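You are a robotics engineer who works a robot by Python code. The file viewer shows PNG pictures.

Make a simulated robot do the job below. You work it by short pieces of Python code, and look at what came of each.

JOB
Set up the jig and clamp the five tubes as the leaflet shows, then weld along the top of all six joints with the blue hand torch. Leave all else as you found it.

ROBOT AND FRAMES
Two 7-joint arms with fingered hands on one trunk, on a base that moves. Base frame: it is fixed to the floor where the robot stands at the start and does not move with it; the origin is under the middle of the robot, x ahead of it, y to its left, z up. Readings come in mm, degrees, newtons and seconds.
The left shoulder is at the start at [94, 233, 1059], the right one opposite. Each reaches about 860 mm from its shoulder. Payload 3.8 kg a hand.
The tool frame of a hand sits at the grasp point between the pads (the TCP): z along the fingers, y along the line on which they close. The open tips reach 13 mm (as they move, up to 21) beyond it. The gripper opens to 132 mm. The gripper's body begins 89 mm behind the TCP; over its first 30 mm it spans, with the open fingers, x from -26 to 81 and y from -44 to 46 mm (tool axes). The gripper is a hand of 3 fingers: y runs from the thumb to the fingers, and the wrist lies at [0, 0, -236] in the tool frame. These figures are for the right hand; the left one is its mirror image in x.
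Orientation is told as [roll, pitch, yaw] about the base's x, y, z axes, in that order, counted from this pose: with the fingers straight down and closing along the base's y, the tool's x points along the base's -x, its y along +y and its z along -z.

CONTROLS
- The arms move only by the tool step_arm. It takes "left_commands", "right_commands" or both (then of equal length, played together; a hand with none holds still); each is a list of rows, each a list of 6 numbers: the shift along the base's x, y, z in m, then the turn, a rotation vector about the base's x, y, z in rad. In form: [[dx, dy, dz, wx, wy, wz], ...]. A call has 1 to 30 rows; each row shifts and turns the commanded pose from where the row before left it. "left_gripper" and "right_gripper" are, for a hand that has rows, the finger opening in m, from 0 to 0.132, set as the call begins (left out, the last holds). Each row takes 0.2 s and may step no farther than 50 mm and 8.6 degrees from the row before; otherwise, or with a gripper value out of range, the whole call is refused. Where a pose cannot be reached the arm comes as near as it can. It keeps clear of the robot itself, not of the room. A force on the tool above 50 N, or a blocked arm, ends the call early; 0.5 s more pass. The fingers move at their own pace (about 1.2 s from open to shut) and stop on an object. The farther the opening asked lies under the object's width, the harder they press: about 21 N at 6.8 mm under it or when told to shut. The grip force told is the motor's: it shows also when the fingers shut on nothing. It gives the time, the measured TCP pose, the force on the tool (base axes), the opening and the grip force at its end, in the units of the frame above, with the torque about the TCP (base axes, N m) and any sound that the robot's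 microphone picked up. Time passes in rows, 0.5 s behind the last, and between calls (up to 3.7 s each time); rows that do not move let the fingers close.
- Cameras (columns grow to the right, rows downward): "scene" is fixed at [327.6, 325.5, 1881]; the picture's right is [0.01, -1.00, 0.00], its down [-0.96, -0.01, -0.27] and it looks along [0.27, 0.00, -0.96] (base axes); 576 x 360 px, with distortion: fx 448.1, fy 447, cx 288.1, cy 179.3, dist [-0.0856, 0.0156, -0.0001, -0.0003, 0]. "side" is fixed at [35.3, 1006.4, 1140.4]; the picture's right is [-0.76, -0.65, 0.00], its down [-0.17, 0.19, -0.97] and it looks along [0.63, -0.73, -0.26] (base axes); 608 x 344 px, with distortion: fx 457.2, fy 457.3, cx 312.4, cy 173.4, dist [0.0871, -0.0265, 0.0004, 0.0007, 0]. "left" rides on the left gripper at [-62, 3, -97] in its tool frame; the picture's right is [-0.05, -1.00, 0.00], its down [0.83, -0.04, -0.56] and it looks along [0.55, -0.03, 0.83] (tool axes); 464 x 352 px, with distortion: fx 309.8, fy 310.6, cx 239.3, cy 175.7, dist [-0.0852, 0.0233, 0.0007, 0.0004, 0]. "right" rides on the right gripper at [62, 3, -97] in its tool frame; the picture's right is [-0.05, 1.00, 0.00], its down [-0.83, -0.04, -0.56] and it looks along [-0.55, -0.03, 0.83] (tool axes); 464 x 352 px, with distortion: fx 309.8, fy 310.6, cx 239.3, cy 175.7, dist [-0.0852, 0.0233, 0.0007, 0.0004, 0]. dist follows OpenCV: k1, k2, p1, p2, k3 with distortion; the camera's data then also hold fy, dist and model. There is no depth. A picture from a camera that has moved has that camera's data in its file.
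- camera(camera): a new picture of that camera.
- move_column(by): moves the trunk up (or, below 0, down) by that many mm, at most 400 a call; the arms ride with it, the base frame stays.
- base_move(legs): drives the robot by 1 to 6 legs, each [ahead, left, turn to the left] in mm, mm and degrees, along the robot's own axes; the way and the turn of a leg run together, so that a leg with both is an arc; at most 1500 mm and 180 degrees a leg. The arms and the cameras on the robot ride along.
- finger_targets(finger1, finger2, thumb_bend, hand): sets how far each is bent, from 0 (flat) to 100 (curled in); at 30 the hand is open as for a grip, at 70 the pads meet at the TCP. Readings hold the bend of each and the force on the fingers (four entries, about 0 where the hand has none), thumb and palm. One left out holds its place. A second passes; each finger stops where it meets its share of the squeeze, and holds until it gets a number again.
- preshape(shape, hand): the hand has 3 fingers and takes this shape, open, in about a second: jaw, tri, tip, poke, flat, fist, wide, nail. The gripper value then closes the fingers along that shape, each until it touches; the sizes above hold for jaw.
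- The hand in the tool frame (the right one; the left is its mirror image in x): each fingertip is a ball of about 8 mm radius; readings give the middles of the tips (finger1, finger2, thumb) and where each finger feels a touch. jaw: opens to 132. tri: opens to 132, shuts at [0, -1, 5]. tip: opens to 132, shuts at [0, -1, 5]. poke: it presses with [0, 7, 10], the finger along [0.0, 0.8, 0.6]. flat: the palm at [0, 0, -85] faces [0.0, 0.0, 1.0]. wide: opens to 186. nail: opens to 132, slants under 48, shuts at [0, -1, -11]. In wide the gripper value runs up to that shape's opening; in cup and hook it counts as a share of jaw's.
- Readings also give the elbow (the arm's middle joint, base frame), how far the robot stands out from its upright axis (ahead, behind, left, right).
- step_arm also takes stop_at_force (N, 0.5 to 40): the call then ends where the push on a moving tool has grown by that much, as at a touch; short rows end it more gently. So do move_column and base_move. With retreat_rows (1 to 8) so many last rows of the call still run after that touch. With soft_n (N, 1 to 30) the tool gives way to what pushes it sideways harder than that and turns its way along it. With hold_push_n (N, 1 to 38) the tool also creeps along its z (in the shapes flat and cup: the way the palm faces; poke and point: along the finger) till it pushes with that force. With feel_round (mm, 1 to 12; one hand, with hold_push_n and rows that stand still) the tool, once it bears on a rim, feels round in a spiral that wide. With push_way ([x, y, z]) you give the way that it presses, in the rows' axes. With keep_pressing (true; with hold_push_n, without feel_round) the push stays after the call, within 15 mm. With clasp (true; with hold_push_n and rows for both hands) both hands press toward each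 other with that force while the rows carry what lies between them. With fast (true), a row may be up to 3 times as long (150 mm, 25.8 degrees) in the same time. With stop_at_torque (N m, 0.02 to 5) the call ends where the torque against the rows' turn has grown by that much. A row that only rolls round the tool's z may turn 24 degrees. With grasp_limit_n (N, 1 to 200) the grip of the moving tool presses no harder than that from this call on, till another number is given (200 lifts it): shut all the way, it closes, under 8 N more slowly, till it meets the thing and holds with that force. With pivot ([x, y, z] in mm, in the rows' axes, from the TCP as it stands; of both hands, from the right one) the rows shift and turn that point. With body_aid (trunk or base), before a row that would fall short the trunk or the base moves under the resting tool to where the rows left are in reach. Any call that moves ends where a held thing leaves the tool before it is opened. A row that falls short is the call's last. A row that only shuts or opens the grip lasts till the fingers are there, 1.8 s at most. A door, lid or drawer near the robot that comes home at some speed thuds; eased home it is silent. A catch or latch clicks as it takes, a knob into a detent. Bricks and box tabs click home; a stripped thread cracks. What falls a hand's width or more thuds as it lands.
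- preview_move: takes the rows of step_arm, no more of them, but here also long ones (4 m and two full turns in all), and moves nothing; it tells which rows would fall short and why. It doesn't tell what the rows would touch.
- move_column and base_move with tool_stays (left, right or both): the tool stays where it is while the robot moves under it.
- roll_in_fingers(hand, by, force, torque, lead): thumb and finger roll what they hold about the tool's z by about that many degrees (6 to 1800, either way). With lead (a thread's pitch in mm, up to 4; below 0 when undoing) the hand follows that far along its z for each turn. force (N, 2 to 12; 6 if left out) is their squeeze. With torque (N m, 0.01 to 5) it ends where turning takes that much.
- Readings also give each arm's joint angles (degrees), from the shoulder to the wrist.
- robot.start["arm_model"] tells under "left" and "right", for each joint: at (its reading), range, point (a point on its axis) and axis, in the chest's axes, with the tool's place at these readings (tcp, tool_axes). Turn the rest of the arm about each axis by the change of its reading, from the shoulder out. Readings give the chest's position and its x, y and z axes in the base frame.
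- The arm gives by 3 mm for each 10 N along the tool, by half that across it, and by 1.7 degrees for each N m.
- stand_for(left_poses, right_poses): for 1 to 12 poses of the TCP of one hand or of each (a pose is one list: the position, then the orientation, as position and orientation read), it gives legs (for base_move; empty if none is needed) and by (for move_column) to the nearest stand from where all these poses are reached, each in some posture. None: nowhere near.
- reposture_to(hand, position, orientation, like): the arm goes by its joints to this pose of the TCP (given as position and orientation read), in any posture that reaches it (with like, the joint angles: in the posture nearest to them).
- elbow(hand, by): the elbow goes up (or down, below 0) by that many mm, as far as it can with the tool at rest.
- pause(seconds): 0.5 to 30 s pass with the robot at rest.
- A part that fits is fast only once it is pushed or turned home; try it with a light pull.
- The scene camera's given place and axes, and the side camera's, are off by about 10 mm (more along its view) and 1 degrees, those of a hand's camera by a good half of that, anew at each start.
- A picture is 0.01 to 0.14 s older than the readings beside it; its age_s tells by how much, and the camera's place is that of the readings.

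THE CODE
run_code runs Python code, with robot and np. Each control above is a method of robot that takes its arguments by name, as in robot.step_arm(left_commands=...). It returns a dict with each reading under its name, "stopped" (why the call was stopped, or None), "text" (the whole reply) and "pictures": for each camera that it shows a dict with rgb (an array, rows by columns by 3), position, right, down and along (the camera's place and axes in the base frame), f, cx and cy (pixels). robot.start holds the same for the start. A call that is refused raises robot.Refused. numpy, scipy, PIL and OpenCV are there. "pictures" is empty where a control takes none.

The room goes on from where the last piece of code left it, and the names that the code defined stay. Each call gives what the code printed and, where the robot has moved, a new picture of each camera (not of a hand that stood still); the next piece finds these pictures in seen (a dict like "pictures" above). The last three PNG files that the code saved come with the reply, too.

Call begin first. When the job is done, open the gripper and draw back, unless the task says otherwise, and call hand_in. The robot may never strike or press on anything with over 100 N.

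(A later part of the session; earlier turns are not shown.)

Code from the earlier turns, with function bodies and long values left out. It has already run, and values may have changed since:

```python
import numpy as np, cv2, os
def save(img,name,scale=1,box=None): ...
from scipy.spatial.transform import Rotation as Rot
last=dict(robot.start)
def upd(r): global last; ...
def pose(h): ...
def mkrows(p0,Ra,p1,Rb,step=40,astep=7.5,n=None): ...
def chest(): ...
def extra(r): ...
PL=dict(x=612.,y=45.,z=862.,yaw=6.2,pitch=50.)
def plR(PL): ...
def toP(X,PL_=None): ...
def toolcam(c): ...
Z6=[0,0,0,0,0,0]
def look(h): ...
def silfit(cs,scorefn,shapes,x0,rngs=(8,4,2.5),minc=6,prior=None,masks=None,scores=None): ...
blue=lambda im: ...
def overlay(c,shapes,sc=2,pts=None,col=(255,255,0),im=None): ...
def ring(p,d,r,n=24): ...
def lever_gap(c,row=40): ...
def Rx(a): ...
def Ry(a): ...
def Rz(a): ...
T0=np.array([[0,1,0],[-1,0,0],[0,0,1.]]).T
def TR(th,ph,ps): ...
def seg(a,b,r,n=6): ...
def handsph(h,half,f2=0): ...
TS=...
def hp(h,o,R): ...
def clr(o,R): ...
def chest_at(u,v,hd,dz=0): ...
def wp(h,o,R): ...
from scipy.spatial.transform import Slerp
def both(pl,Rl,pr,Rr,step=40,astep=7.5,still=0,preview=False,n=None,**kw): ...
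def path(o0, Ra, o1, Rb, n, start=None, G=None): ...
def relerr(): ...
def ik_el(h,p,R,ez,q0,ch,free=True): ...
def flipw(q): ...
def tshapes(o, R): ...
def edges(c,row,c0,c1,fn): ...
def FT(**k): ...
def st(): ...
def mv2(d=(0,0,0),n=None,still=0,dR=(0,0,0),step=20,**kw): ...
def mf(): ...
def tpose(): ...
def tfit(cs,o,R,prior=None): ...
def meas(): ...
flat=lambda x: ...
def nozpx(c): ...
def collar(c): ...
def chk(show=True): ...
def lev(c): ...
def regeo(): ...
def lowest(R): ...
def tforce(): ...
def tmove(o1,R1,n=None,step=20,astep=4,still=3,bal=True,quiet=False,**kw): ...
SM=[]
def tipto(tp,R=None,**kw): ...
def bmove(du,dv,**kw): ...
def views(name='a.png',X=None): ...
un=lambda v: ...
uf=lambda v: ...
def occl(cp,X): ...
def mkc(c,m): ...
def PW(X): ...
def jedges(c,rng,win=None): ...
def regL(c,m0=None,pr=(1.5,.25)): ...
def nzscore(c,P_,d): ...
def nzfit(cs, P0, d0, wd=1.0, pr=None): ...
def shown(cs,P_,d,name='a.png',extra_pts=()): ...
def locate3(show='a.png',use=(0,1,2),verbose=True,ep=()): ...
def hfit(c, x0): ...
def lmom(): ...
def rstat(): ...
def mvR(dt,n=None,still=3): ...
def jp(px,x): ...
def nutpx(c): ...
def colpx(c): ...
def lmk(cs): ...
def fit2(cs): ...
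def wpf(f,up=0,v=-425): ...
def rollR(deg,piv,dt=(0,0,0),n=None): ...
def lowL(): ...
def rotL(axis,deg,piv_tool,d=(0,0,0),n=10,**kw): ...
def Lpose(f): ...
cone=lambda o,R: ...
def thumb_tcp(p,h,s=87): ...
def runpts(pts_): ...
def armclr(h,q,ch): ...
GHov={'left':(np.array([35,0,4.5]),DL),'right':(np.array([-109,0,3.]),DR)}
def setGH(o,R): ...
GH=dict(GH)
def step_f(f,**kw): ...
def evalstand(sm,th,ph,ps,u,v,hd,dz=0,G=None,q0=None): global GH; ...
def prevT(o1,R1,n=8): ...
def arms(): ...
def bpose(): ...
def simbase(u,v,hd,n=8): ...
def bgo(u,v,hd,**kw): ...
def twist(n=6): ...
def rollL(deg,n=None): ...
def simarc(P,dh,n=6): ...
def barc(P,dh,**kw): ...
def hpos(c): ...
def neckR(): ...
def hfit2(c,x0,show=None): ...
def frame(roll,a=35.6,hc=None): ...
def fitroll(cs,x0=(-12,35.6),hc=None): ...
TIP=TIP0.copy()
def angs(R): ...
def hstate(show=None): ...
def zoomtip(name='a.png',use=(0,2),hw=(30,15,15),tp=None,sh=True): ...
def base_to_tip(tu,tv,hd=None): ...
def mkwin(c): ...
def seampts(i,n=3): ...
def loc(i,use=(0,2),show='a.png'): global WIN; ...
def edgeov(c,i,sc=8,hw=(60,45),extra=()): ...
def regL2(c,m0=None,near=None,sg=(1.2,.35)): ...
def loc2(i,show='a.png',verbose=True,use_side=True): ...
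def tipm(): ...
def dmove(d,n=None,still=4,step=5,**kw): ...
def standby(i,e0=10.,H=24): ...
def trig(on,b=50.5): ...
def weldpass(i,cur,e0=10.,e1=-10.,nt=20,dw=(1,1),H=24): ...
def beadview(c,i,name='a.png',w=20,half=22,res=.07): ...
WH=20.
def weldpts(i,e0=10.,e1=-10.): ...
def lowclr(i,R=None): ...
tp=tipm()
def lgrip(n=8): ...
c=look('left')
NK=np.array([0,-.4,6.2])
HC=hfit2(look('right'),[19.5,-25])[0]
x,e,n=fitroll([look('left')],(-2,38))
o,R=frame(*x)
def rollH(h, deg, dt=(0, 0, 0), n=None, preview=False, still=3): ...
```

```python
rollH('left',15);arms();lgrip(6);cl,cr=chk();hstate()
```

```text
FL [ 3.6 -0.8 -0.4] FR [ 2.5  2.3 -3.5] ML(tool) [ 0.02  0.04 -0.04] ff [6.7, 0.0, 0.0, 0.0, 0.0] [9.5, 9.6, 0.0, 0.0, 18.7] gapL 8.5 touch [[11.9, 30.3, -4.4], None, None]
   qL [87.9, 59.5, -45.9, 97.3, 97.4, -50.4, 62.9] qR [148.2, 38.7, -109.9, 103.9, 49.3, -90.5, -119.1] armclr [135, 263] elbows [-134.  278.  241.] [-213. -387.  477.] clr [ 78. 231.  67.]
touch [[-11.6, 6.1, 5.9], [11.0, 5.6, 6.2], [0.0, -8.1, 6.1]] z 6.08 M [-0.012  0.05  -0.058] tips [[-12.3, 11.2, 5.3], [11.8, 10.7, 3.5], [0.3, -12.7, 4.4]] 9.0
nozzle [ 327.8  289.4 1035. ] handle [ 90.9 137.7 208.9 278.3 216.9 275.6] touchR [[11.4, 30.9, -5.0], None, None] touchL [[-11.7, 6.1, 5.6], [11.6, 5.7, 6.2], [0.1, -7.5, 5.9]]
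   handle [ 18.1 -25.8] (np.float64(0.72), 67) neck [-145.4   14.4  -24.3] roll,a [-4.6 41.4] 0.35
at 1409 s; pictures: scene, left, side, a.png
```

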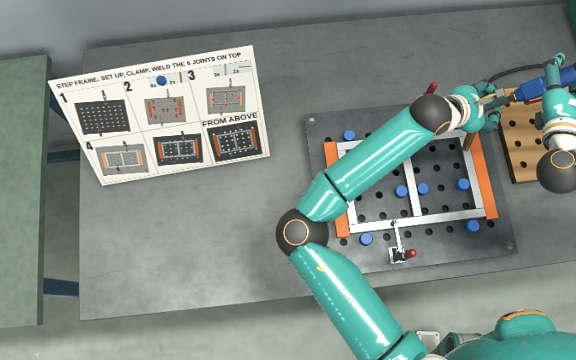

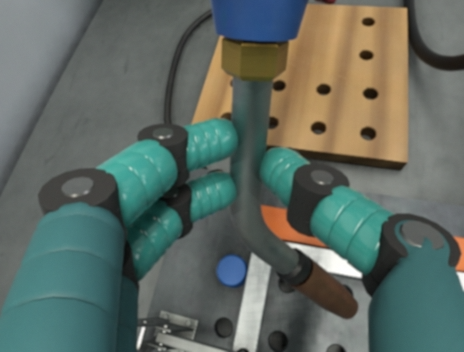

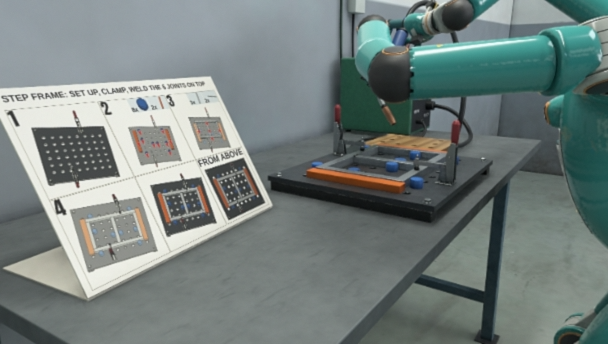

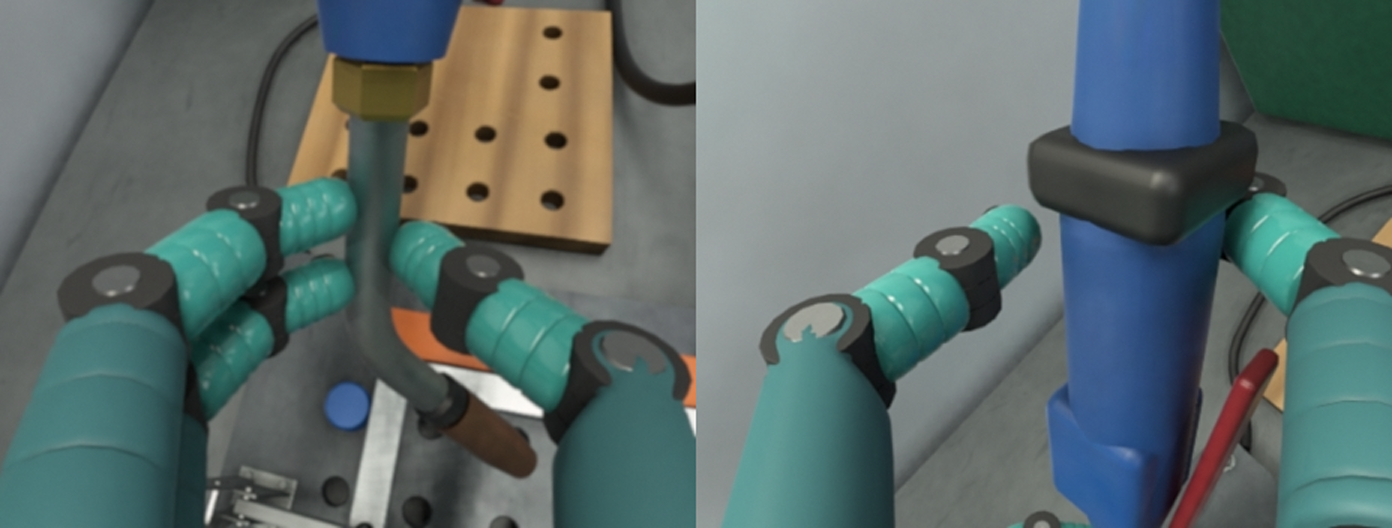

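```python
def hfit2(c,x0,show=None,rng=(-28,6)):
    t=toolcam(c);nk=neckR();t['hand']='right'
    def sh(x):
        p=np.array([0,x[0],x[1]]);d=p-nk;d/=np.linalg.norm(d)
        return [np.vstack([ring(p+d*rng[0],d,17.4),ring(p+d*rng[1],d,17.4)])]
    x,e,n=silfit([t],blue,sh,x0,rngs=(7,4,2.5),minc=4,prior=lambda x:x*0)
    if show: save(overlay(t,sh(x),2),show)
    return x,round(e,2),n
def neckR():
    pl,Rl=pose('left');pr,Rr=pose('right');return Rr.T@(pl+Rl@NK-pr)
x=hfit2(cr,[16,-17],'b.png');print(x,neckR());HC=x[0] if x[1]<.45 else np.array([16.5,-17.])
x,e,n=fitroll([look('left')],(-4,37));print(x,e)
o,R=frame(*x);setGH(o,R);print(angs(R),o,o+R@TIP,GH['right'],bpose())
print(simbase(-600,-250,-6.3));print(simbase(-700,-470,0))
```

```text
(array([ 17.953, -17.417]), np.float64(0.14), 59) [-145.433   16.833  -22.703]
[-4.012 40.058] 0.47873330809563686
[ 73.6  32.7 -67.2] [  89.714 -177.76   222.845] [  30.986 -110.474   90.669] (array([-105.97 ,  -25.008,    0.14 ]), array([[-0.999, -0.008, -0.036],
       [ 0.02 ,  0.714, -0.7  ],
       [ 0.031, -0.7  , -0.713]])) [-509.98  -108.486   -6.315]
min clr L,R,torch,armL,armR [ 91. 245.  91.  54. 271.] tip end [ -59.  -251.8   90.7]
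53.51864810967437
min clr L,R,torch,armL,armR [108. 259. 113.  56. 282.] tip end [-162.1 -412.5   90.7]
55.68558463350526
at 1409 s; pictures: b.png
```

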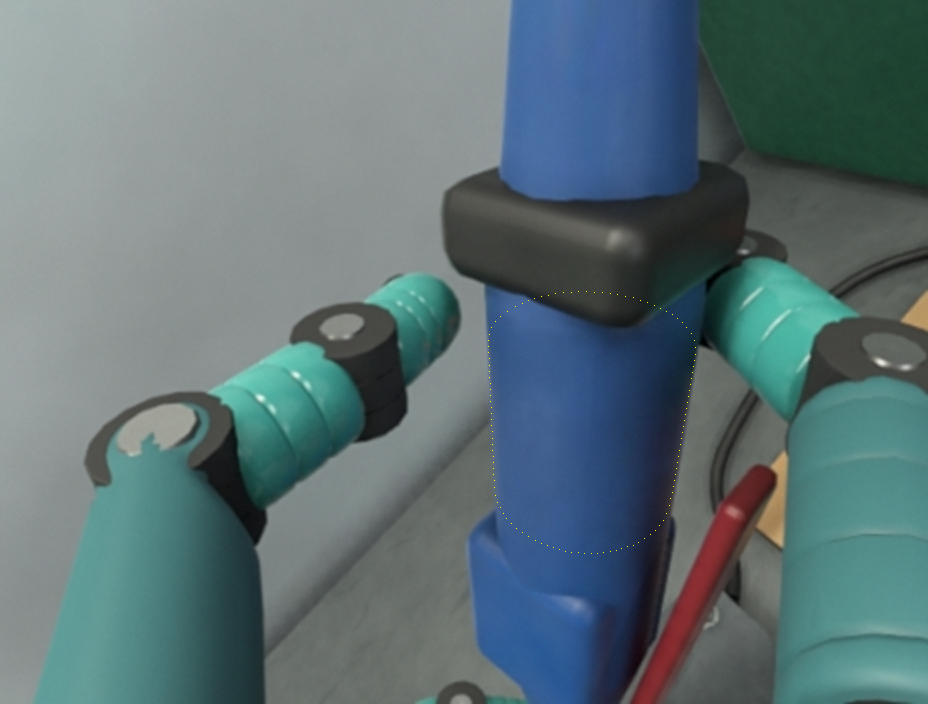

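```python
bgo(-610,-260,-6.3);rstat()
if last['left_finger_gap']>8: 
    bgo(-700,-480,0.4);rstat()
lgrip(4);cl,cr=chk();print(hfit2(cr,HC),neckR());arms()
```

```text
base [-613.4 -259.7   -6.7] None  tip [ -70.1 -262.4   89.9] FL [ 2.9 -0.4 -0.7] FR [ 2.7  2.2 -2.9] sum [-0.2  0.1 -6.9] [6.4, 0.0, 0.0, 0.0, 0.0] [9.7, 9.5, 0.0, 0.0, 19.0]
FL [ 2.9 -0.4 -0.7] FR [ 2.7  2.2 -2.9] ML(tool) [-0.02  0.01 -0.05] ff [6.4, 0.0, 0.0, 0.0, 0.0] [9.7, 9.5, 0.0, 0.0, 19.0] gapL 8.8 touch [[11.8, 31.4, -4.9], None, None]
base [-699.  -481.8    0.6] None  tip [-159.6 -416.    90.1] FL [ 3.9 -0.5 -0.3] FR [ 1.8  2.7 -3.5] sum [-0.5 -0.2 -7.2] [6.3, 0.1, 0.0, 0.1, 0.0] [9.3, 9.6, 0.0, 0.0, 18.6]
FL [ 3.9 -0.5 -0.3] FR [ 1.8  2.7 -3.5] ML(tool) [ 0.    0.1  -0.02] ff [6.3, 0.1, 0.0, 0.1, 0.0] [9.3, 9.6, 0.0, 0.0, 18.6] gapL 8.8 touch [[12.0, 31.5, -5.0], None, None]
touch [[-11.8, 5.9, 6.1], [11.0, 6.2, 5.8], [0.1, -7.6, 5.6]] z 5.75 M [-0.007  0.064 -0.04 ] tips [[-12.1, 11.0, 5.2], [12.2, 11.3, 4.8], [0.3, -12.7, 4.4]] 9.1
nozzle [ 327.   296.7 1560. ] handle [ 88.5 135.7 198.1 263.9 196.1 290.2] touchR [[11.9, 31.9, -4.6], None, None] touchL [[-12.1, 5.9, 5.4], [10.6, 6.4, 5.8], [0.3, -6.6, 5.4]]
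(array([ 18.598, -18.194]), np.float64(0.17), 82) [-145.59    17.953  -23.22 ]
   qL [87.9, 59.5, -45.9, 97.2, 97.5, -50.5, 62.9] qR [147.9, 38.7, -110.0, 104.0, 49.0, -90.7, -118.4] armclr [178, 513] elbows [-370.  -51.  241.] [-367. -723.  478.] clr [312. 510. 416.]
at 1418 s; pictures: scene, right, left, side, a.png
```

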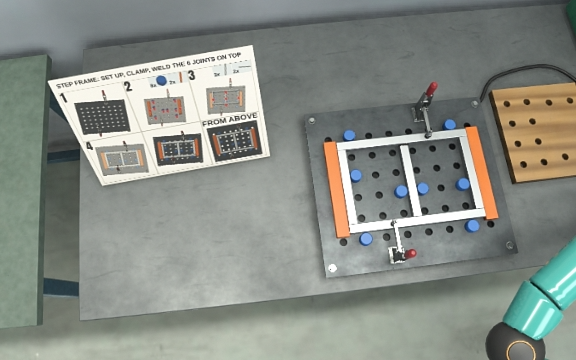

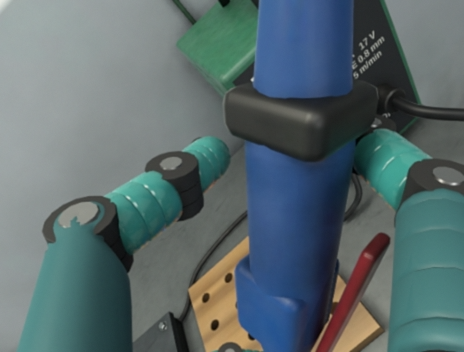

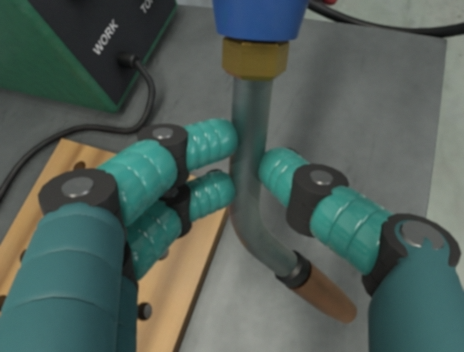

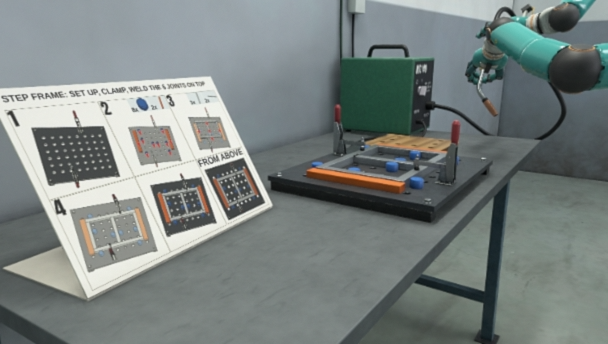

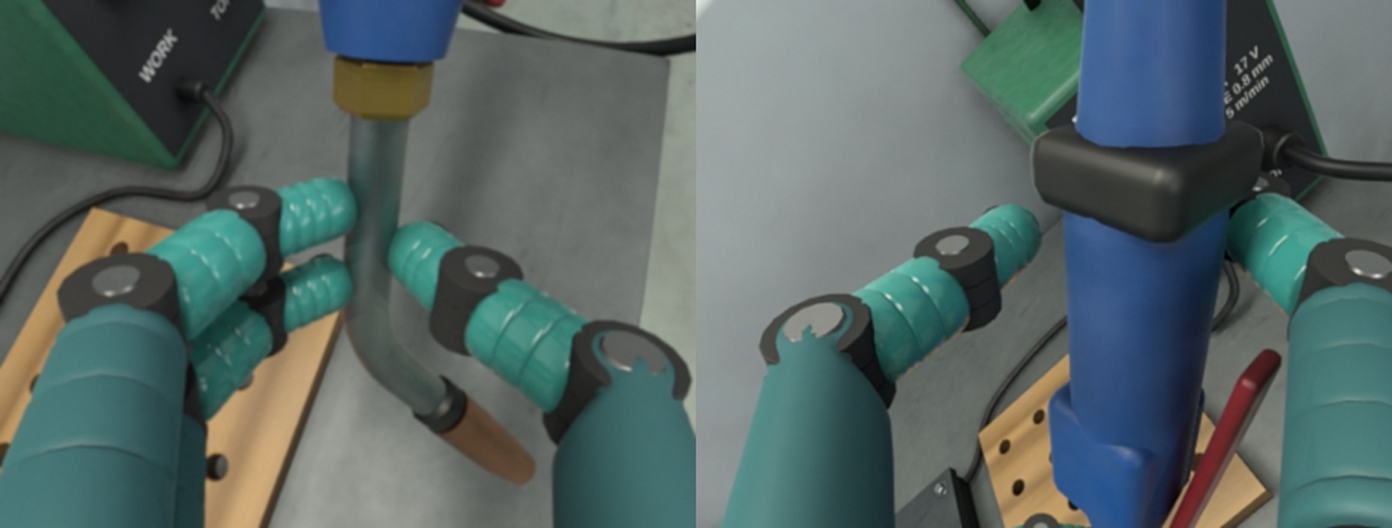

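```python
HC=np.array([18.5,-18.2]);x,e,n=fitroll([look('left')],(-4,38));o,R=frame(*x);setGH(o,R);print(x,angs(R),o)
Rf=Rz(12)@T0;sd=Slerp([0,1],Rot.from_matrix([R,Rf]));os_=o.copy()
def dpose(g,up=0):
    Rg=sd(g).as_matrix();og=os_+(np.array([-150,-440,0])-os_)*g;og[2]=-37.3+22+up+60*max(0,1-g*3)-lowest(Rg);return og,Rg
for g in np.linspace(0,1,6): og,Rg=dpose(g);print(round(g,1),og.round(0),(og+Rg@TIP).round(0),clr(og,Rg))
prevT(*dpose(.5),n=15);prevT(*dpose(1),n=25)
for g in (.2,.4):
    tmove(*dpose(g),step=10,astep=2.5);rstat();arms()
cl,cr=chk();print(hfit2(cr,HC),neckR())
```

```text
[-4.01 36.92] [ 73.3  32.7 -60.2] [ -93.316 -474.427  219.243]
0.0 [ -93. -474.  177.] [-159. -414.   45.] [293. 494. 407.]
0.2 [-105. -468.  122.] [-182. -386.    9.] [301. 482. 397.]
0.4 [-116. -461.   74.] [-203. -361.  -15.] [317. 477. 392.]
0.6 [-127. -454.   49.] [-221. -341.  -12.] [344. 481. 380.]
0.8 [-139. -447.   22.] [-237. -325.   -9.] [353. 484. 367.]
1.0 [-150. -440.   33.] [-249. -315.   33.] [357. 488. 358.]
every row is in reach
left fingertips at the last pose, as now bent (base frame): [[560.0, -397.0, 911.0], [553.0, -377.0, 899.0], [533.0, -395.0, 904.0]]
right fingertips at the last pose, as now bent (base frame): [[604.0, -532.0, 955.0], [581.0, -529.0, 923.0], [618.0, -499.0, 982.0]]
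every row is in reach
left fingertips at the last pose, as now bent (base frame): [[529.0, -381.0, 891.0], [520.0, -359.0, 891.0], [501.0, -378.0, 893.0]]
right fingertips at the last pose, as now bent (base frame): [[574.0, -521.0, 866.0], [543.0, -507.0, 845.0], [598.0, -500.0, 898.0]]
o [-106.5 -468.7  121.7] tip [-184.2 -386.9    9. ] rel [-0.3  0.1 -2.9] FL [ 3.3 -0.2 -0.6] FR [ 1.9  2.7 -4.7] sum [-0.8 -0.5 -7.7] None  [6.9, 0.0, 0.0, 0.0, 0.0] [9.4, 9.6, 0.1, 0.0, 18.3]
FL [ 3.3 -0.2 -0.6] FR [ 1.9  2.7 -4.7] ML(tool) [-0.01  0.09 -0.06] ff [6.9, 0.0, 0.0, 0.0, 0.0] [9.4, 9.6, 0.1, 0.0, 18.3] gapL 9.1 touch [[11.2, 32.1, -4.3], None, None]
   qL [85.4, 57.9, -51.8, 97.6, 91.9, -54.5, 64.9] qR [137.0, 39.0, -109.6, 108.1, 45.0, -89.1, -104.6] armclr [172, 503] elbows [-369.  -58.  221.] [-338. -733.  423.] clr [302. 484. 399.]
o [-115.1 -460.6   72.8] tip [-202.3 -361.4  -16.6] rel [ 0.3  1.2 -0.3] FL [ 2.7 -0.4 -1.4] FR [ 1.2  2.1 -4.8] sum [-0.4 -0.4 -7.5] None  [6.5, 0.1, 0.0, 0.1, 0.1] [9.6, 8.9, 0.0, 0.0, 18.0]
FL [ 2.7 -0.4 -1.4] FR [ 1.2  2.1 -4.8] ML(tool) [ 0.01  0.06 -0.04] ff [6.5, 0.1, 0.0, 0.1, 0.1] [9.6, 8.9, 0.0, 0.0, 18.0] gapL 9.1 touch [[12.0, 31.1, -4.8], None, None]
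   qL [87.9, 55.4, -56.9, 95.1, 89.7, -62.4, 67.1] qR [130.1, 40.7, -109.1, 109.0, 43.0, -83.3, -96.8] armclr [175, 512] elbows [-362.  -69.  227.] [-324. -752.  393.] clr [316. 476. 392.]
nozzle [ 327.2  297.4 1535. ] handle [ 87.2 140.7 208.5 263.7 193.2 290.2] touchR [[12.0, 31.1, -4.8], None, None] touchL [[-11.9, 6.9, 5.4], [11.1, 5.9, 6.0], [-0.2, -6.9, 6.3]]
(array([ 18.584, -17.663]), np.float64(0.09), 67) [-145.298   16.532  -22.654]
at 1422 s; pictures: scene, right, left, side, a.png
```

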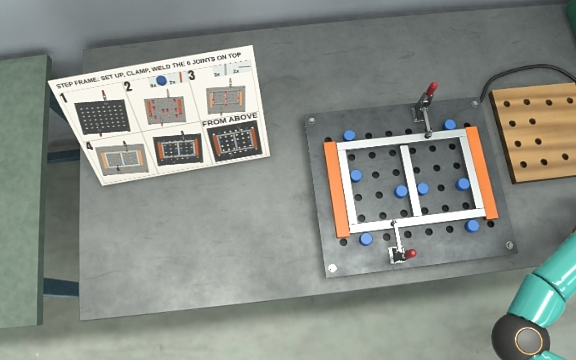

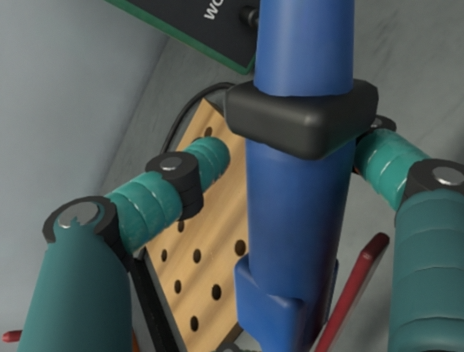

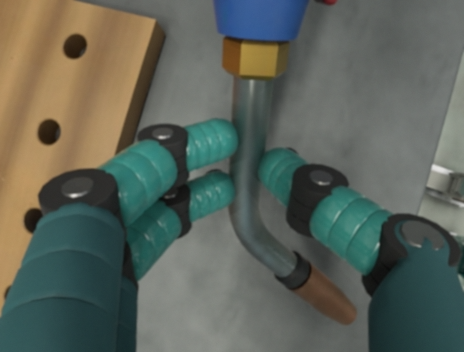

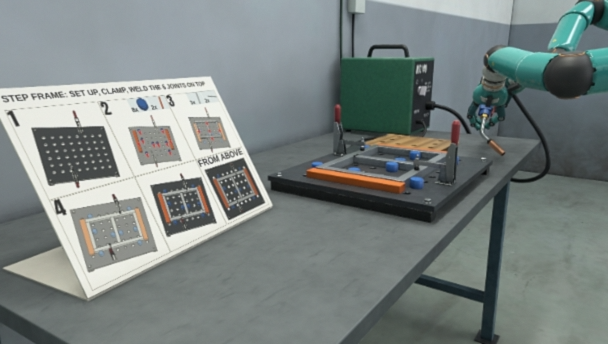

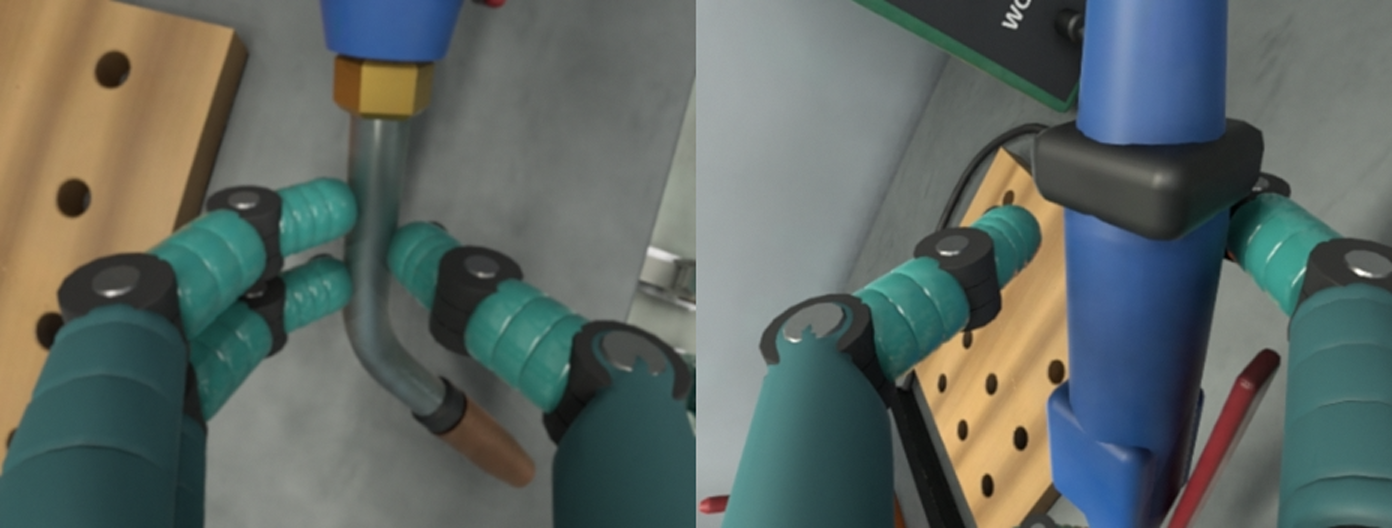

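```python
for g in (.6,.8):
    og,Rg=dpose(g);tmove(og+[8,0,-3],Rg,step=10,astep=2.5);rstat()
lgrip(3);cl,cr=chk();print(hfit2(cr,HC),neckR());arms()
```

```text
o [-119.1 -452.8   47.2] tip [-212.9 -339.   -13.8] rel [ 0.8 -0.6 -2. ] FL [ 2.1 -0.5 -1. ] FR [ 0.5  1.7 -6.2] sum [-0.2 -0.4 -7.6] None  [6.9, 0.0, 0.1, 0.0, 0.1] [9.7, 8.9, 0.1, 0.0, 17.8]
FL [ 2.1 -0.5 -1. ] FR [ 0.5  1.7 -6.2] ML(tool) [-0.01  0.06 -0.04] ff [6.9, 0.0, 0.1, 0.0, 0.1] [9.7, 8.9, 0.1, 0.0, 17.8] gapL 9.1 touch [[11.8, 32.9, -5.3], None, None]
o [-130.3 -447.2   17.9] tip [-228.5 -325.5  -13.9] rel [ 1.5 -2.2 -2.8] FL [ 0.2 -0.4 -2.3] FR [ 1.1  1.  -5.4] sum [-0.1 -0.2 -7.8] None  [6.6, 0.1, 0.0, 0.1, 0.0] [9.2, 8.6, 0.0, 0.0, 17.3]
FL [ 0.2 -0.4 -2.3] FR [ 1.1  1.  -5.4] ML(tool) [ 0.02  0.06 -0.07] ff [6.6, 0.1, 0.0, 0.1, 0.0] [9.2, 8.6, 0.0, 0.0, 17.3] gapL 9.1 touch [[12.1, 33.1, -4.6], None, None]
touch [[-12.1, 6.0, 5.8], [10.8, 5.8, 6.1], [-0.1, -7.1, 6.1]] z 6.02 M [ 0.005  0.032 -0.025] tips [[-12.1, 11.0, 5.2], [12.2, 11.3, 4.8], [0.3, -12.7, 4.4]] 9.1
nozzle [ 327.7  297.7 1572. ] handle [ 85.2 138.7 188.7 255.3 222.  272.8] touchR [[12.2, 32.7, -5.0], None, None] touchL [[-12.4, 5.9, 5.7], [10.1, 6.3, 6.4], [0.0, -7.3, 6.5]]
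(array([ 19.072, -18.176]), np.float64(0.12), 69) [-143.986   17.531  -27.379]
   qL [97.6, 47.3, -67.2, 85.3, 90.3, -80.3, 70.2] qR [118.8, 46.8, -105.9, 109.2, 39.6, -67.8, -86.1] armclr [196, 525] elbows [-329. -124.  245.] [-319. -801.  336.] clr [349. 481. 366.]
at 1427 s; pictures: scene, right, left, side, a.png
```

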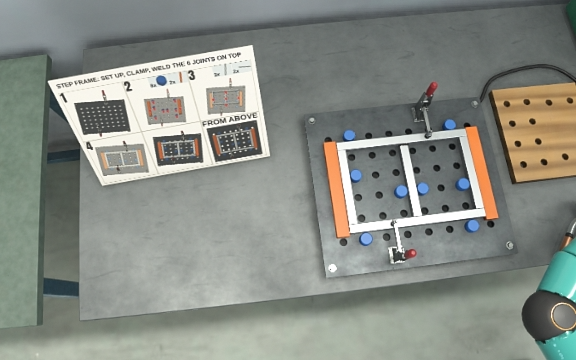

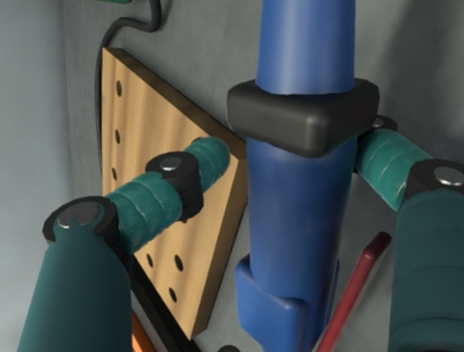

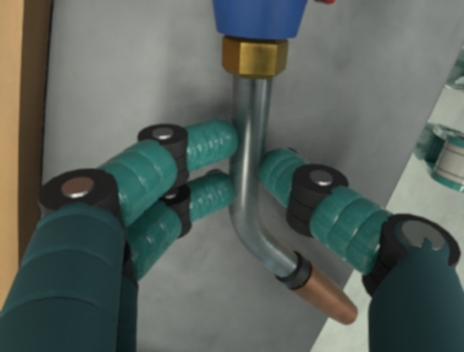

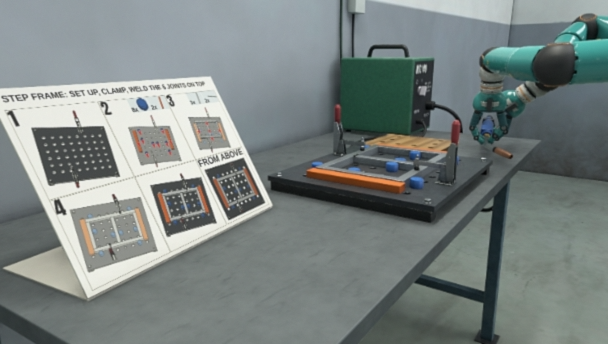

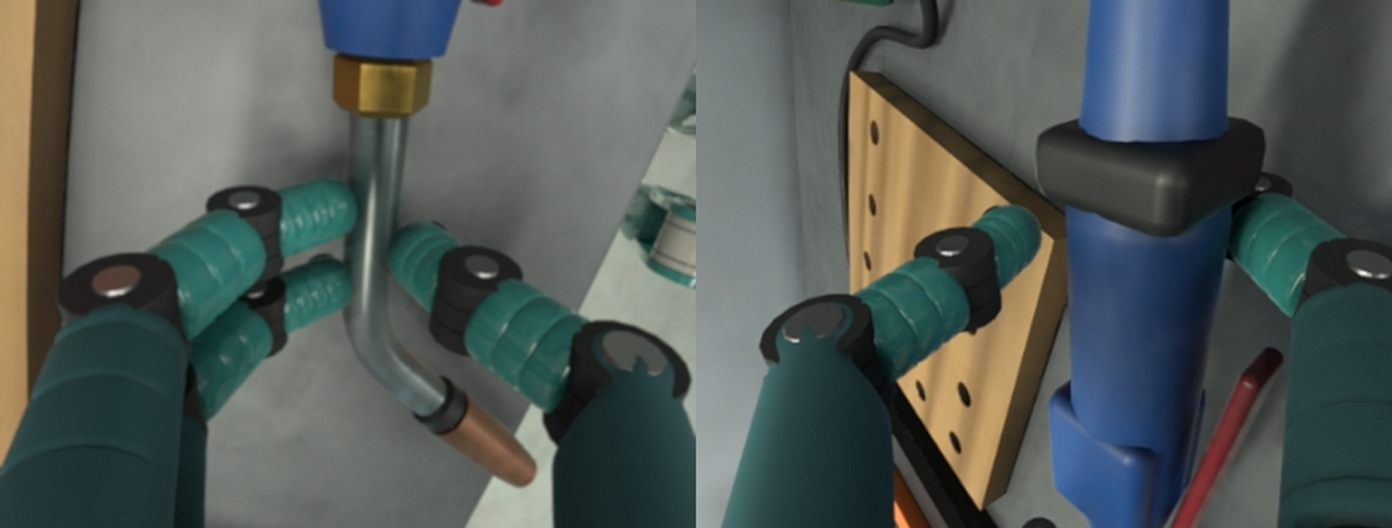

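```python
def lowpts():
    out=[]
    for h in('left','right'):
        p,Rh=pose(h);out.append([round(toP(p+Rh@np.array(t))[2]-8+37.3) for t in last[h+'_fingertips']])
    o,R=tpose();return out,round(((TS[:18,:3]@R.T+o)[:,2]-TS[:18,3]).min()+37.3)
o,R=tpose();R1=Rz(12)@T0@Ry(8);print(angs(R),lowpts())
tmove(np.array([-135,-445,8.]),R1,step=5,astep=2);print(lowpts())
for i in range(3):
    rollH('right',11);cr=look('right');x=hfit2(cr,HC);print(x,neckR(),last['right_fingertips'],lowpts())
    if x[1]<.4: HC=x[0]
    if last['right_finger forces'][4]>.4 or HC[1]>-15: break
cl,cr=chk()
```

```text
[ 72.   78.3 -59.9] ([[45, 40, 43], [44, 18, 76]], 17)
o [-134.4 -445.3    8.1] tip [-233.9 -322.1  -11.1] rel [ 0.4 -0.8 -1.2] FL [-0.1 -0.7 -1.8] FR [ 0.3  1.1 -5.1] sum [-0.1 -0.9 -6.8] None  [6.3, 0.0, 0.0, 0.1, 0.1] [9.9, 8.2, 0.0, 0.0, 16.9]
([[35, 32, 36], [28, 4, 58]], 19)
FL [ 0.7 -0.1 -1.7] FR [-0.5  0.7 -5.6] ML(tool) [ 0.04  0.   -0.03] ff [5.9, 0.1, 0.1, 0.0, 0.0] [9.8, 8.5, 0.1, 0.0, 17.6] gapL 9.2 touch [[11.8, 33.2, -8.0], None, None]
(array([ 19.205, -19.694]), np.float64(0.17), 82) [-143.964   17.606  -24.154] [[11.2, 27.4, 6.7], [-11.7, 61.7, 4.7], [0.2, -14.0, 4.2]] ([[35, 32, 36], [28, 7, 50]], 19)
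FL [ 0.7 -0.5 -1.6] FR [-0.   0.3 -5.6] ML(tool) [ 0.04 -0.03 -0.03] ff [5.5, 0.0, 0.0, 0.0, 0.0] [9.8, 8.2, 0.0, 0.0, 18.3] gapL 9.2 touch [[11.7, 31.0, -6.6], None, None]
(array([ 18.812, -20.623]), np.float64(0.22), 69) [-145.531   16.634  -25.458] [[11.8, 26.6, 6.4], [-11.7, 61.7, 4.7], [0.2, -14.0, 4.2]] ([[35, 31, 36], [26, 11, 42]], 19)
FL [-0.1 -0.4 -2.2] FR [ 0.7  0.3 -5.3] ML(tool) [ 0.05  0.02 -0.03] ff [5.3, 0.0, 0.0, 0.0, 0.1] [10.1, 8.1, 0.0, 0.0, 18.9] gapL 9.2 touch [[12.4, 31.0, -7.7], None, None]
(array([ 17.852, -24.549]), np.float64(0.39), 65) [-144.274   15.506  -23.625] [[11.7, 25.3, 7.2], [-11.7, 61.7, 4.7], [0.2, -14.0, 4.2]] ([[35, 31, 37], [27, 19, 36]], 19)
nozzle [ 326.5  305.4 1796. ] handle [101.7 133.1 190.1 309.4 196.8 267.7] touchR [[12.4, 31.0, -7.7], None, None] touchL [[-11.9, 7.1, 5.4], [11.1, 7.0, 6.2], [0.4, -6.7, 4.5]]
at 1435 s; pictures: scene, right, left, side, a.png
```

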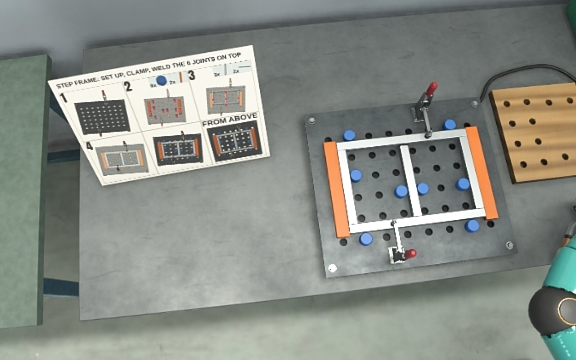

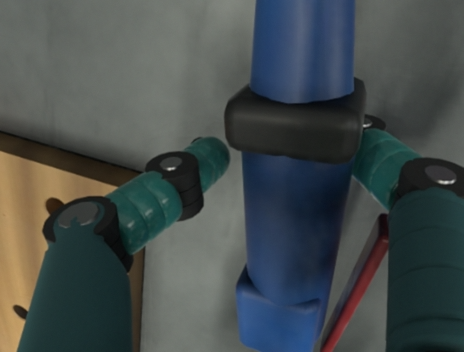

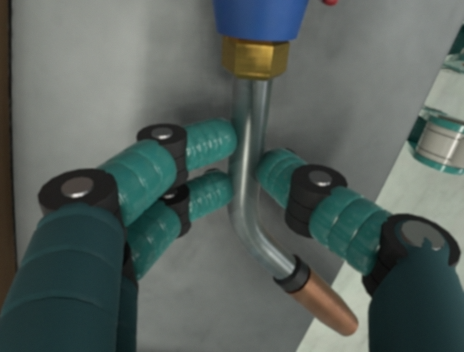

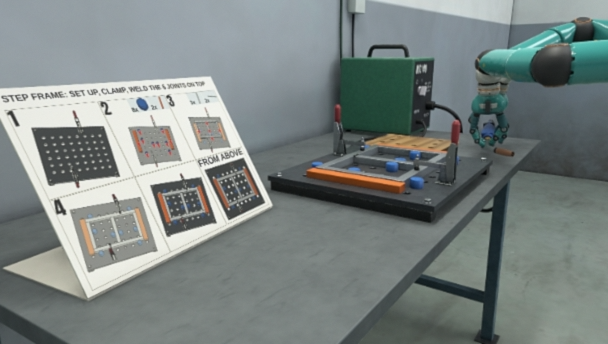

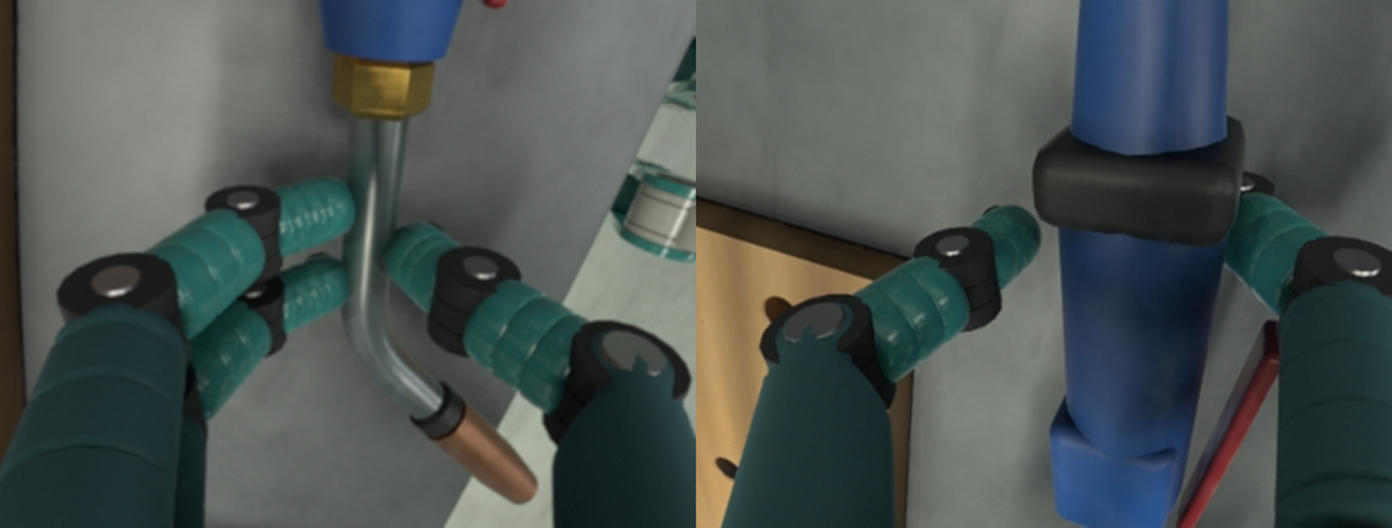

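```python
HC=np.array([18.3,-21.])
dmove([12,0,-14],step=3);rstat();print(lowpts())
rollH('right',11);cr=look('right');x=hfit2(cr,HC);print(x,neckR(),last['right_fingertips'],lowpts())
cl,cr=chk()
```

```text
FL [ 0.4 -0.2 -1.6] FR [ 0.8  0.6 -4.9] ML(tool) [ 0.06 -0.   -0.05] ff [5.0, 0.0, 0.0, 0.0, 0.0] [9.5, 7.9, 0.0, 0.0, 17.9] gapL 9.1 touch [[11.3, 31.6, -8.2], None, None]
([[21, 18, 23], [13, 4, 21]], 5)
FL [-0.1 -1.2 -2.3] FR [ 0.1  1.4 -4.3] ML(tool) [-0.    0.03 -0.09] ff [3.9, 0.0, 0.1, 0.0, 0.0] [9.6, 7.9, 0.0, 0.1, 17.5] gapL 9.1 touch [[12.3, 24.4, -0.5], None, None]
(array([ 23.509, -16.479]), np.float64(0.52), 47) [-145.406   15.424  -24.664] [[11.7, 25.3, 7.2], [-11.7, 61.7, 4.7], [0.2, -14.0, 4.2]] ([[21, 18, 23], [14, 12, 15]], 5)
nozzle [ 332.8  306.3 1981. ] handle [107.7 133.3 223.7 280.1 190.8 289.1] touchR [[12.3, 24.4, -0.5], None, None] touchL [[-11.7, 8.0, 7.4], [11.9, 5.5, 6.6], [-0.2, -7.4, 5.9]]
at 1440 s; pictures: scene, right, left, side, a.png
```

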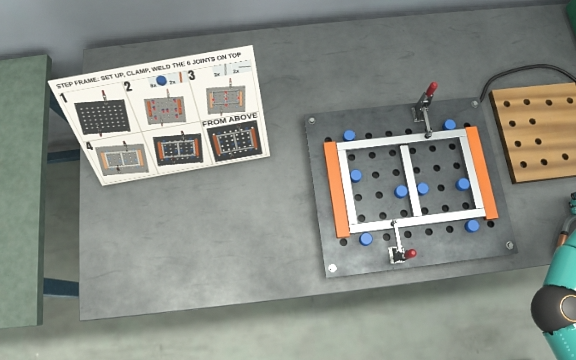

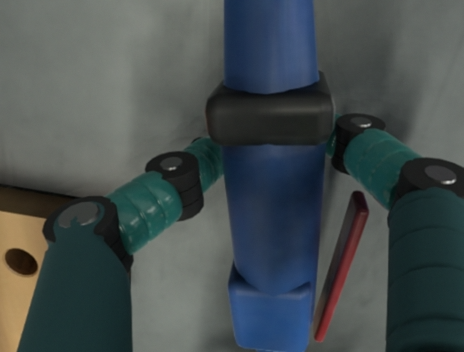

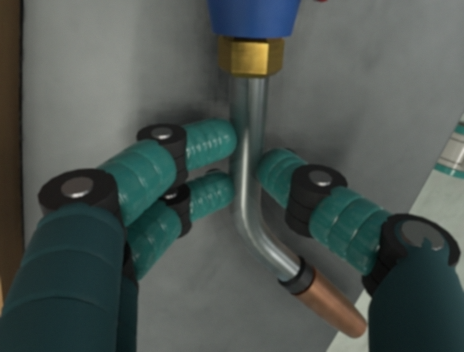

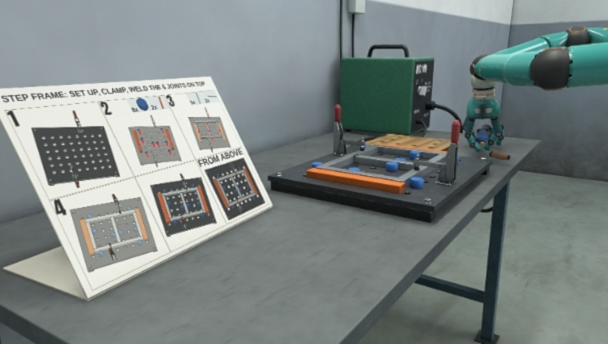

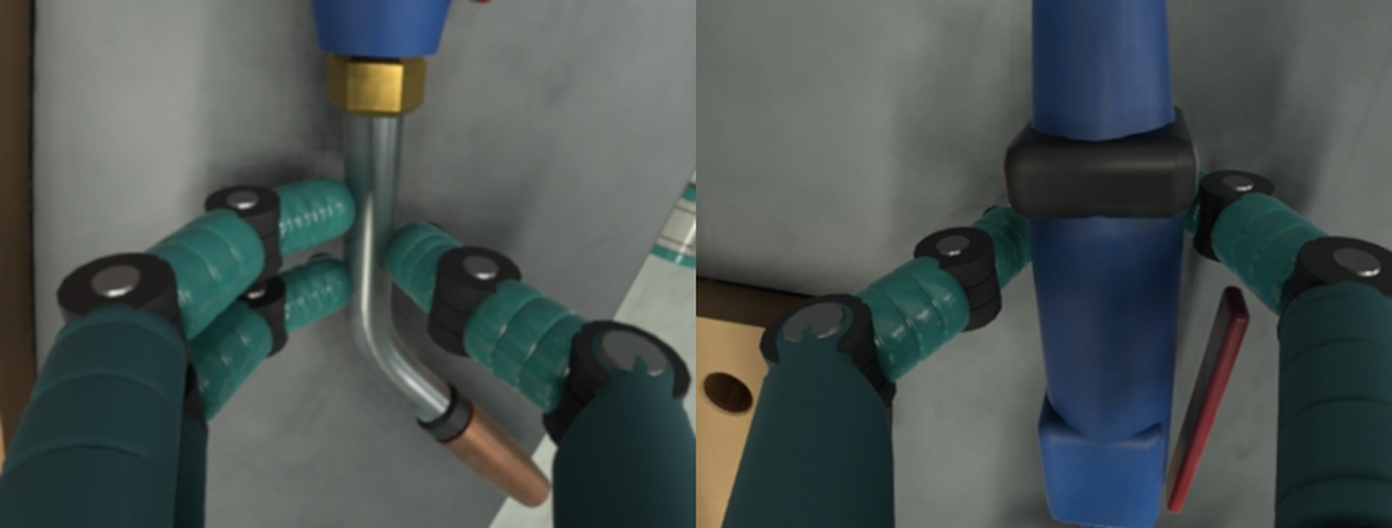

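```python
mvR([0,4,0],n=3)
dmove([4,0,-9],step=3);rstat();print(lowpts())
for b in (57,55,53):
    FT(finger1=b);upd(robot.pause(seconds=.5));rstat();cr=look('right');print(hfit2(cr,[9,-6]),lowpts())
    if last['right_finger forces'][0]<.4: break
cl,cr=chk()
```

```text
FL [-0.1 -0.9 -2.5] FR [-0.1  1.2 -0.1] ML(tool) [ 0.    0.05 -0.06] ff [5.6, 0.1, 0.0, 0.0, 2.6] [8.6, 7.2, 0.0, 0.1, 16.4] gapL 8.3 touch [[12.1, 21.0, 1.9], None, [0.3, -9.1, -1.0]]
FL [-0.7 -1.  -2. ] FR [ 0.9  1.3 -4.4] ML(tool) [-0.   -0.02 -0.05] ff [5.5, 0.0, 0.1, 0.0, 2.4] [8.8, 6.8, 0.0, 0.0, 16.3] gapL 8.3 touch [[12.7, 20.4, 2.4], None, [0.4, -9.0, -0.5]]
([[13, 9, 14], [8, 6, 8]], -3)
t 1445.0 bend [54.0, 38.0, 67.0] ff [1.8, 0.1, 0.1, 0.0, 0.7, 0.1] tips [[11.4, 34.8, 6.3], [-11.7, 61.7, 4.7], [0.2, -14.0, 4.2]] 
   FR [-0.9, -0.8, 1.0] [-0.03, 0.04, -0.03] FL [1.6, -1.5, 2.2] [0.05, 0.0, 0.06] gapL 8.1 21.5 [8.7, 9.3, 0.0, 0.1, 17.0, 0.0]
FL [-2.4 -0.6  1.7] FR [-0.   1.   0.2] ML(tool) [-0.04  0.03 -0.04] ff [2.1, 0.0, 0.0, 0.1, 1.6] [8.6, 9.0, 0.0, 0.0, 16.8] gapL 8.1 touch [[12.4, 28.2, 5.0], None, [0.1, -6.5, 3.1]]
(array([11.287,  0.034]), np.float64(0.11), 71) ([[15, 11, 15], [9, 7, 9]], -2)
t 1447.2 bend [55.0, 38.0, 66.0] ff [4.2, 0.1, 0.0, 0.1, 2.6, 0.0] tips [[11.8, 32.0, 6.6], [-11.7, 61.7, 4.7], [0.6, -15.6, 3.6]] 
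   FR [-2.0, 0.9, 0.7] [-0.01, 0.01, -0.03] FL [0.3, -2.4, 1.5] [0.03, 0.0, 0.07] gapL 8.0 21.1 [8.3, 8.5, 0.0, 0.0, 16.5, 0.0]
FL [-2.   0.2  1.8] FR [-0.4  0.7  0.4] ML(tool) [-0.03 -0.01 -0.02] ff [3.6, 0.0, 0.0, 0.1, 3.4] [8.1, 9.5, 0.0, 0.0, 16.3] gapL 8.0 touch [[12.0, 28.1, 6.3], None, [0.9, -6.9, 4.6]]
(array([10.254, -1.129]), np.float64(0.27), 53) ([[15, 11, 15], [9, 7, 7]], -2)
t 1449.0 bend [54.0, 38.0, 68.0] ff [2.5, 0.0, 0.0, 0.0, 1.8, 0.0] tips [[12.3, 34.6, 7.0], [-11.7, 61.7, 4.7], [0.0, -14.8, 4.8]] 
   FR [-0.7, 0.1, -0.1] [0.02, -0.02, -0.02] FL [1.8, -1.8, 2.0] [0.03, -0.04, 0.01] gapL 7.8 21.9 [8.3, 9.6, 0.1, 0.1, 16.1, 0.0]
FL [-1.7 -1.6  1.2] FR [-0.  -0.1  0. ] ML(tool) [-0.04  0.01 -0.02] ff [1.7, 0.0, 0.0, 0.1, 2.1] [8.5, 9.5, 0.0, 0.1, 15.3] gapL 7.7 touch [[11.8, 28.7, 4.9], None, [-0.5, -6.0, 0.4]]
(array([11.523, -2.027]), np.float64(0.31), 72) ([[14, 10, 14], [8, 6, 11]], -3)
nozzle [ 331.   305.8 1762. ] handle [ 75.4 125.  197.1 309.2 191.9 292.9] touchR [[11.8, 28.7, 4.9], None, [-0.5, -6.0, 0.4]] touchL [[-10.8, 5.1, 6.7], [11.7, 4.9, 6.0], [0.3, -6.7, 7.0]]
at 1449 s; pictures: scene, right, left, side, a.png
```

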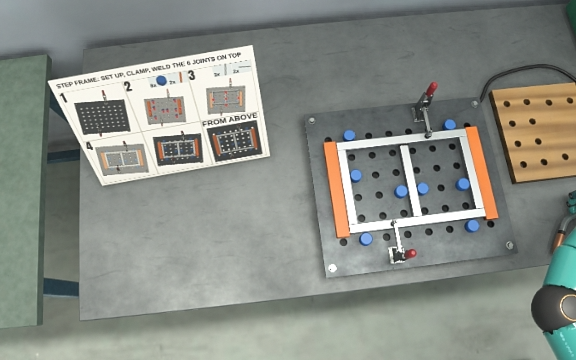

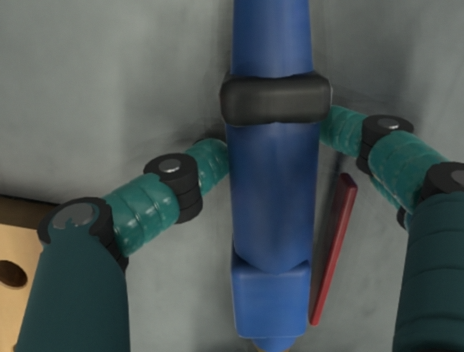

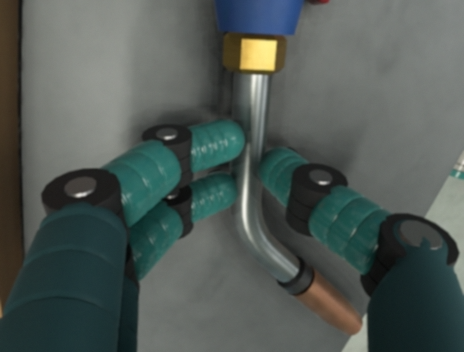

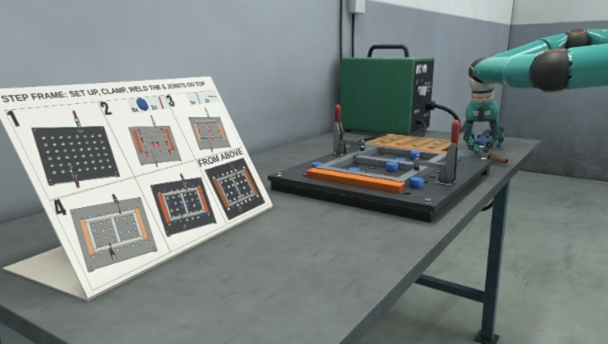

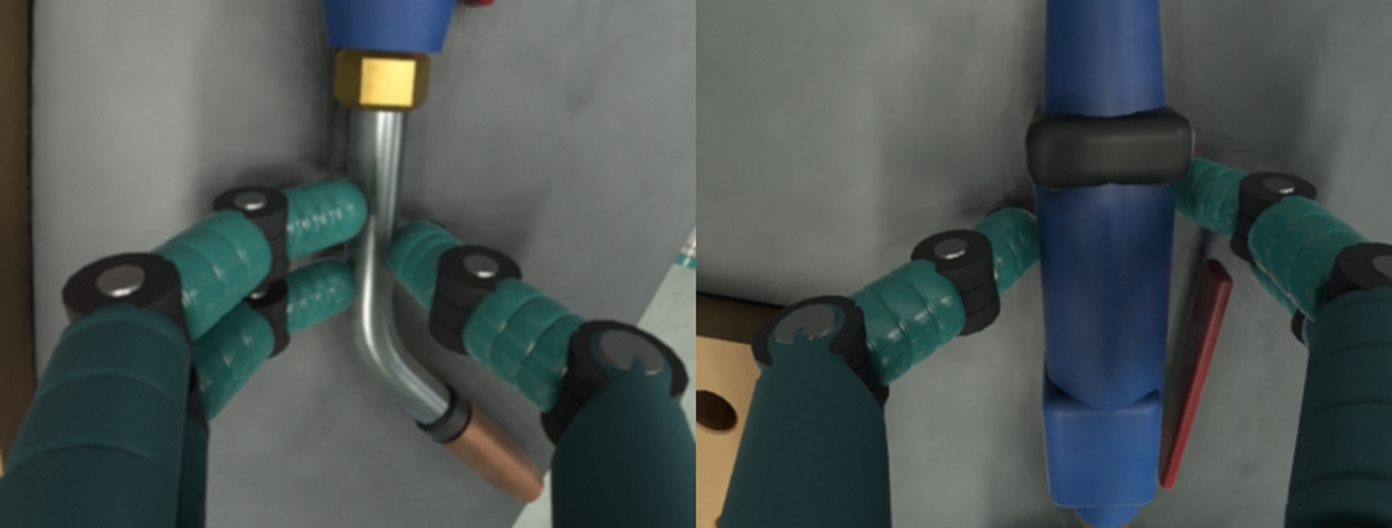

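```python
r=upd(robot.step_arm(left_commands=[[0,0,.001,0,0,0]]*3+[Z6]*2,left_gripper=.028));print(r['stopped'],extra(r))
r=upd(robot.step_arm(right_commands=[[0,0,.004,0,0,0]]*4+[Z6]*4,right_gripper=.1));print(r['stopped'],extra(r));st()
cl=look('left');cr=look('right')
o=np.array([-125,-443,-17.76]);R=Rz(12)@T0
GH=dict(GHov);both(*wp('left',o+[0,0,65],R),*wp('right',o+[0,0,65],R),step=15,still=2,left_gripper=.06)
cl=look('left');cr=look('right');o,R,yw=fit2([cl,cr]);print(o,yw)
sh=tshapes(o,R);save(np.hstack([overlay(cl,sh,2),overlay(cr,sh,2)]),'a.png',1)
```

```text
None 
None 
t 1452.6 bend [40.0, 35.0, 38.0] ff [0.1, 0.1, 0.1, 0.0, 0.0, 0.0] tips [[12.2, 57.5, 4.2], [-11.6, 65.1, 6.1], [0.1, -59.0, 3.9]] 
   FR [0.4, 0.0, -0.2] [-0.01, -0.02, 0.04] FL [-0.7, -0.6, -0.4] [0.0, 0.0, 0.01] gapL 27.3 0.2 [0.0, 0.1, 0.1, 0.0, 0.1, 0.0]
err [1.4 1.6] None 
[-118.743 -443.345  -17.76 ] 11.549887062075664
at 1454 s; pictures: scene, right, left, side, a.png
```

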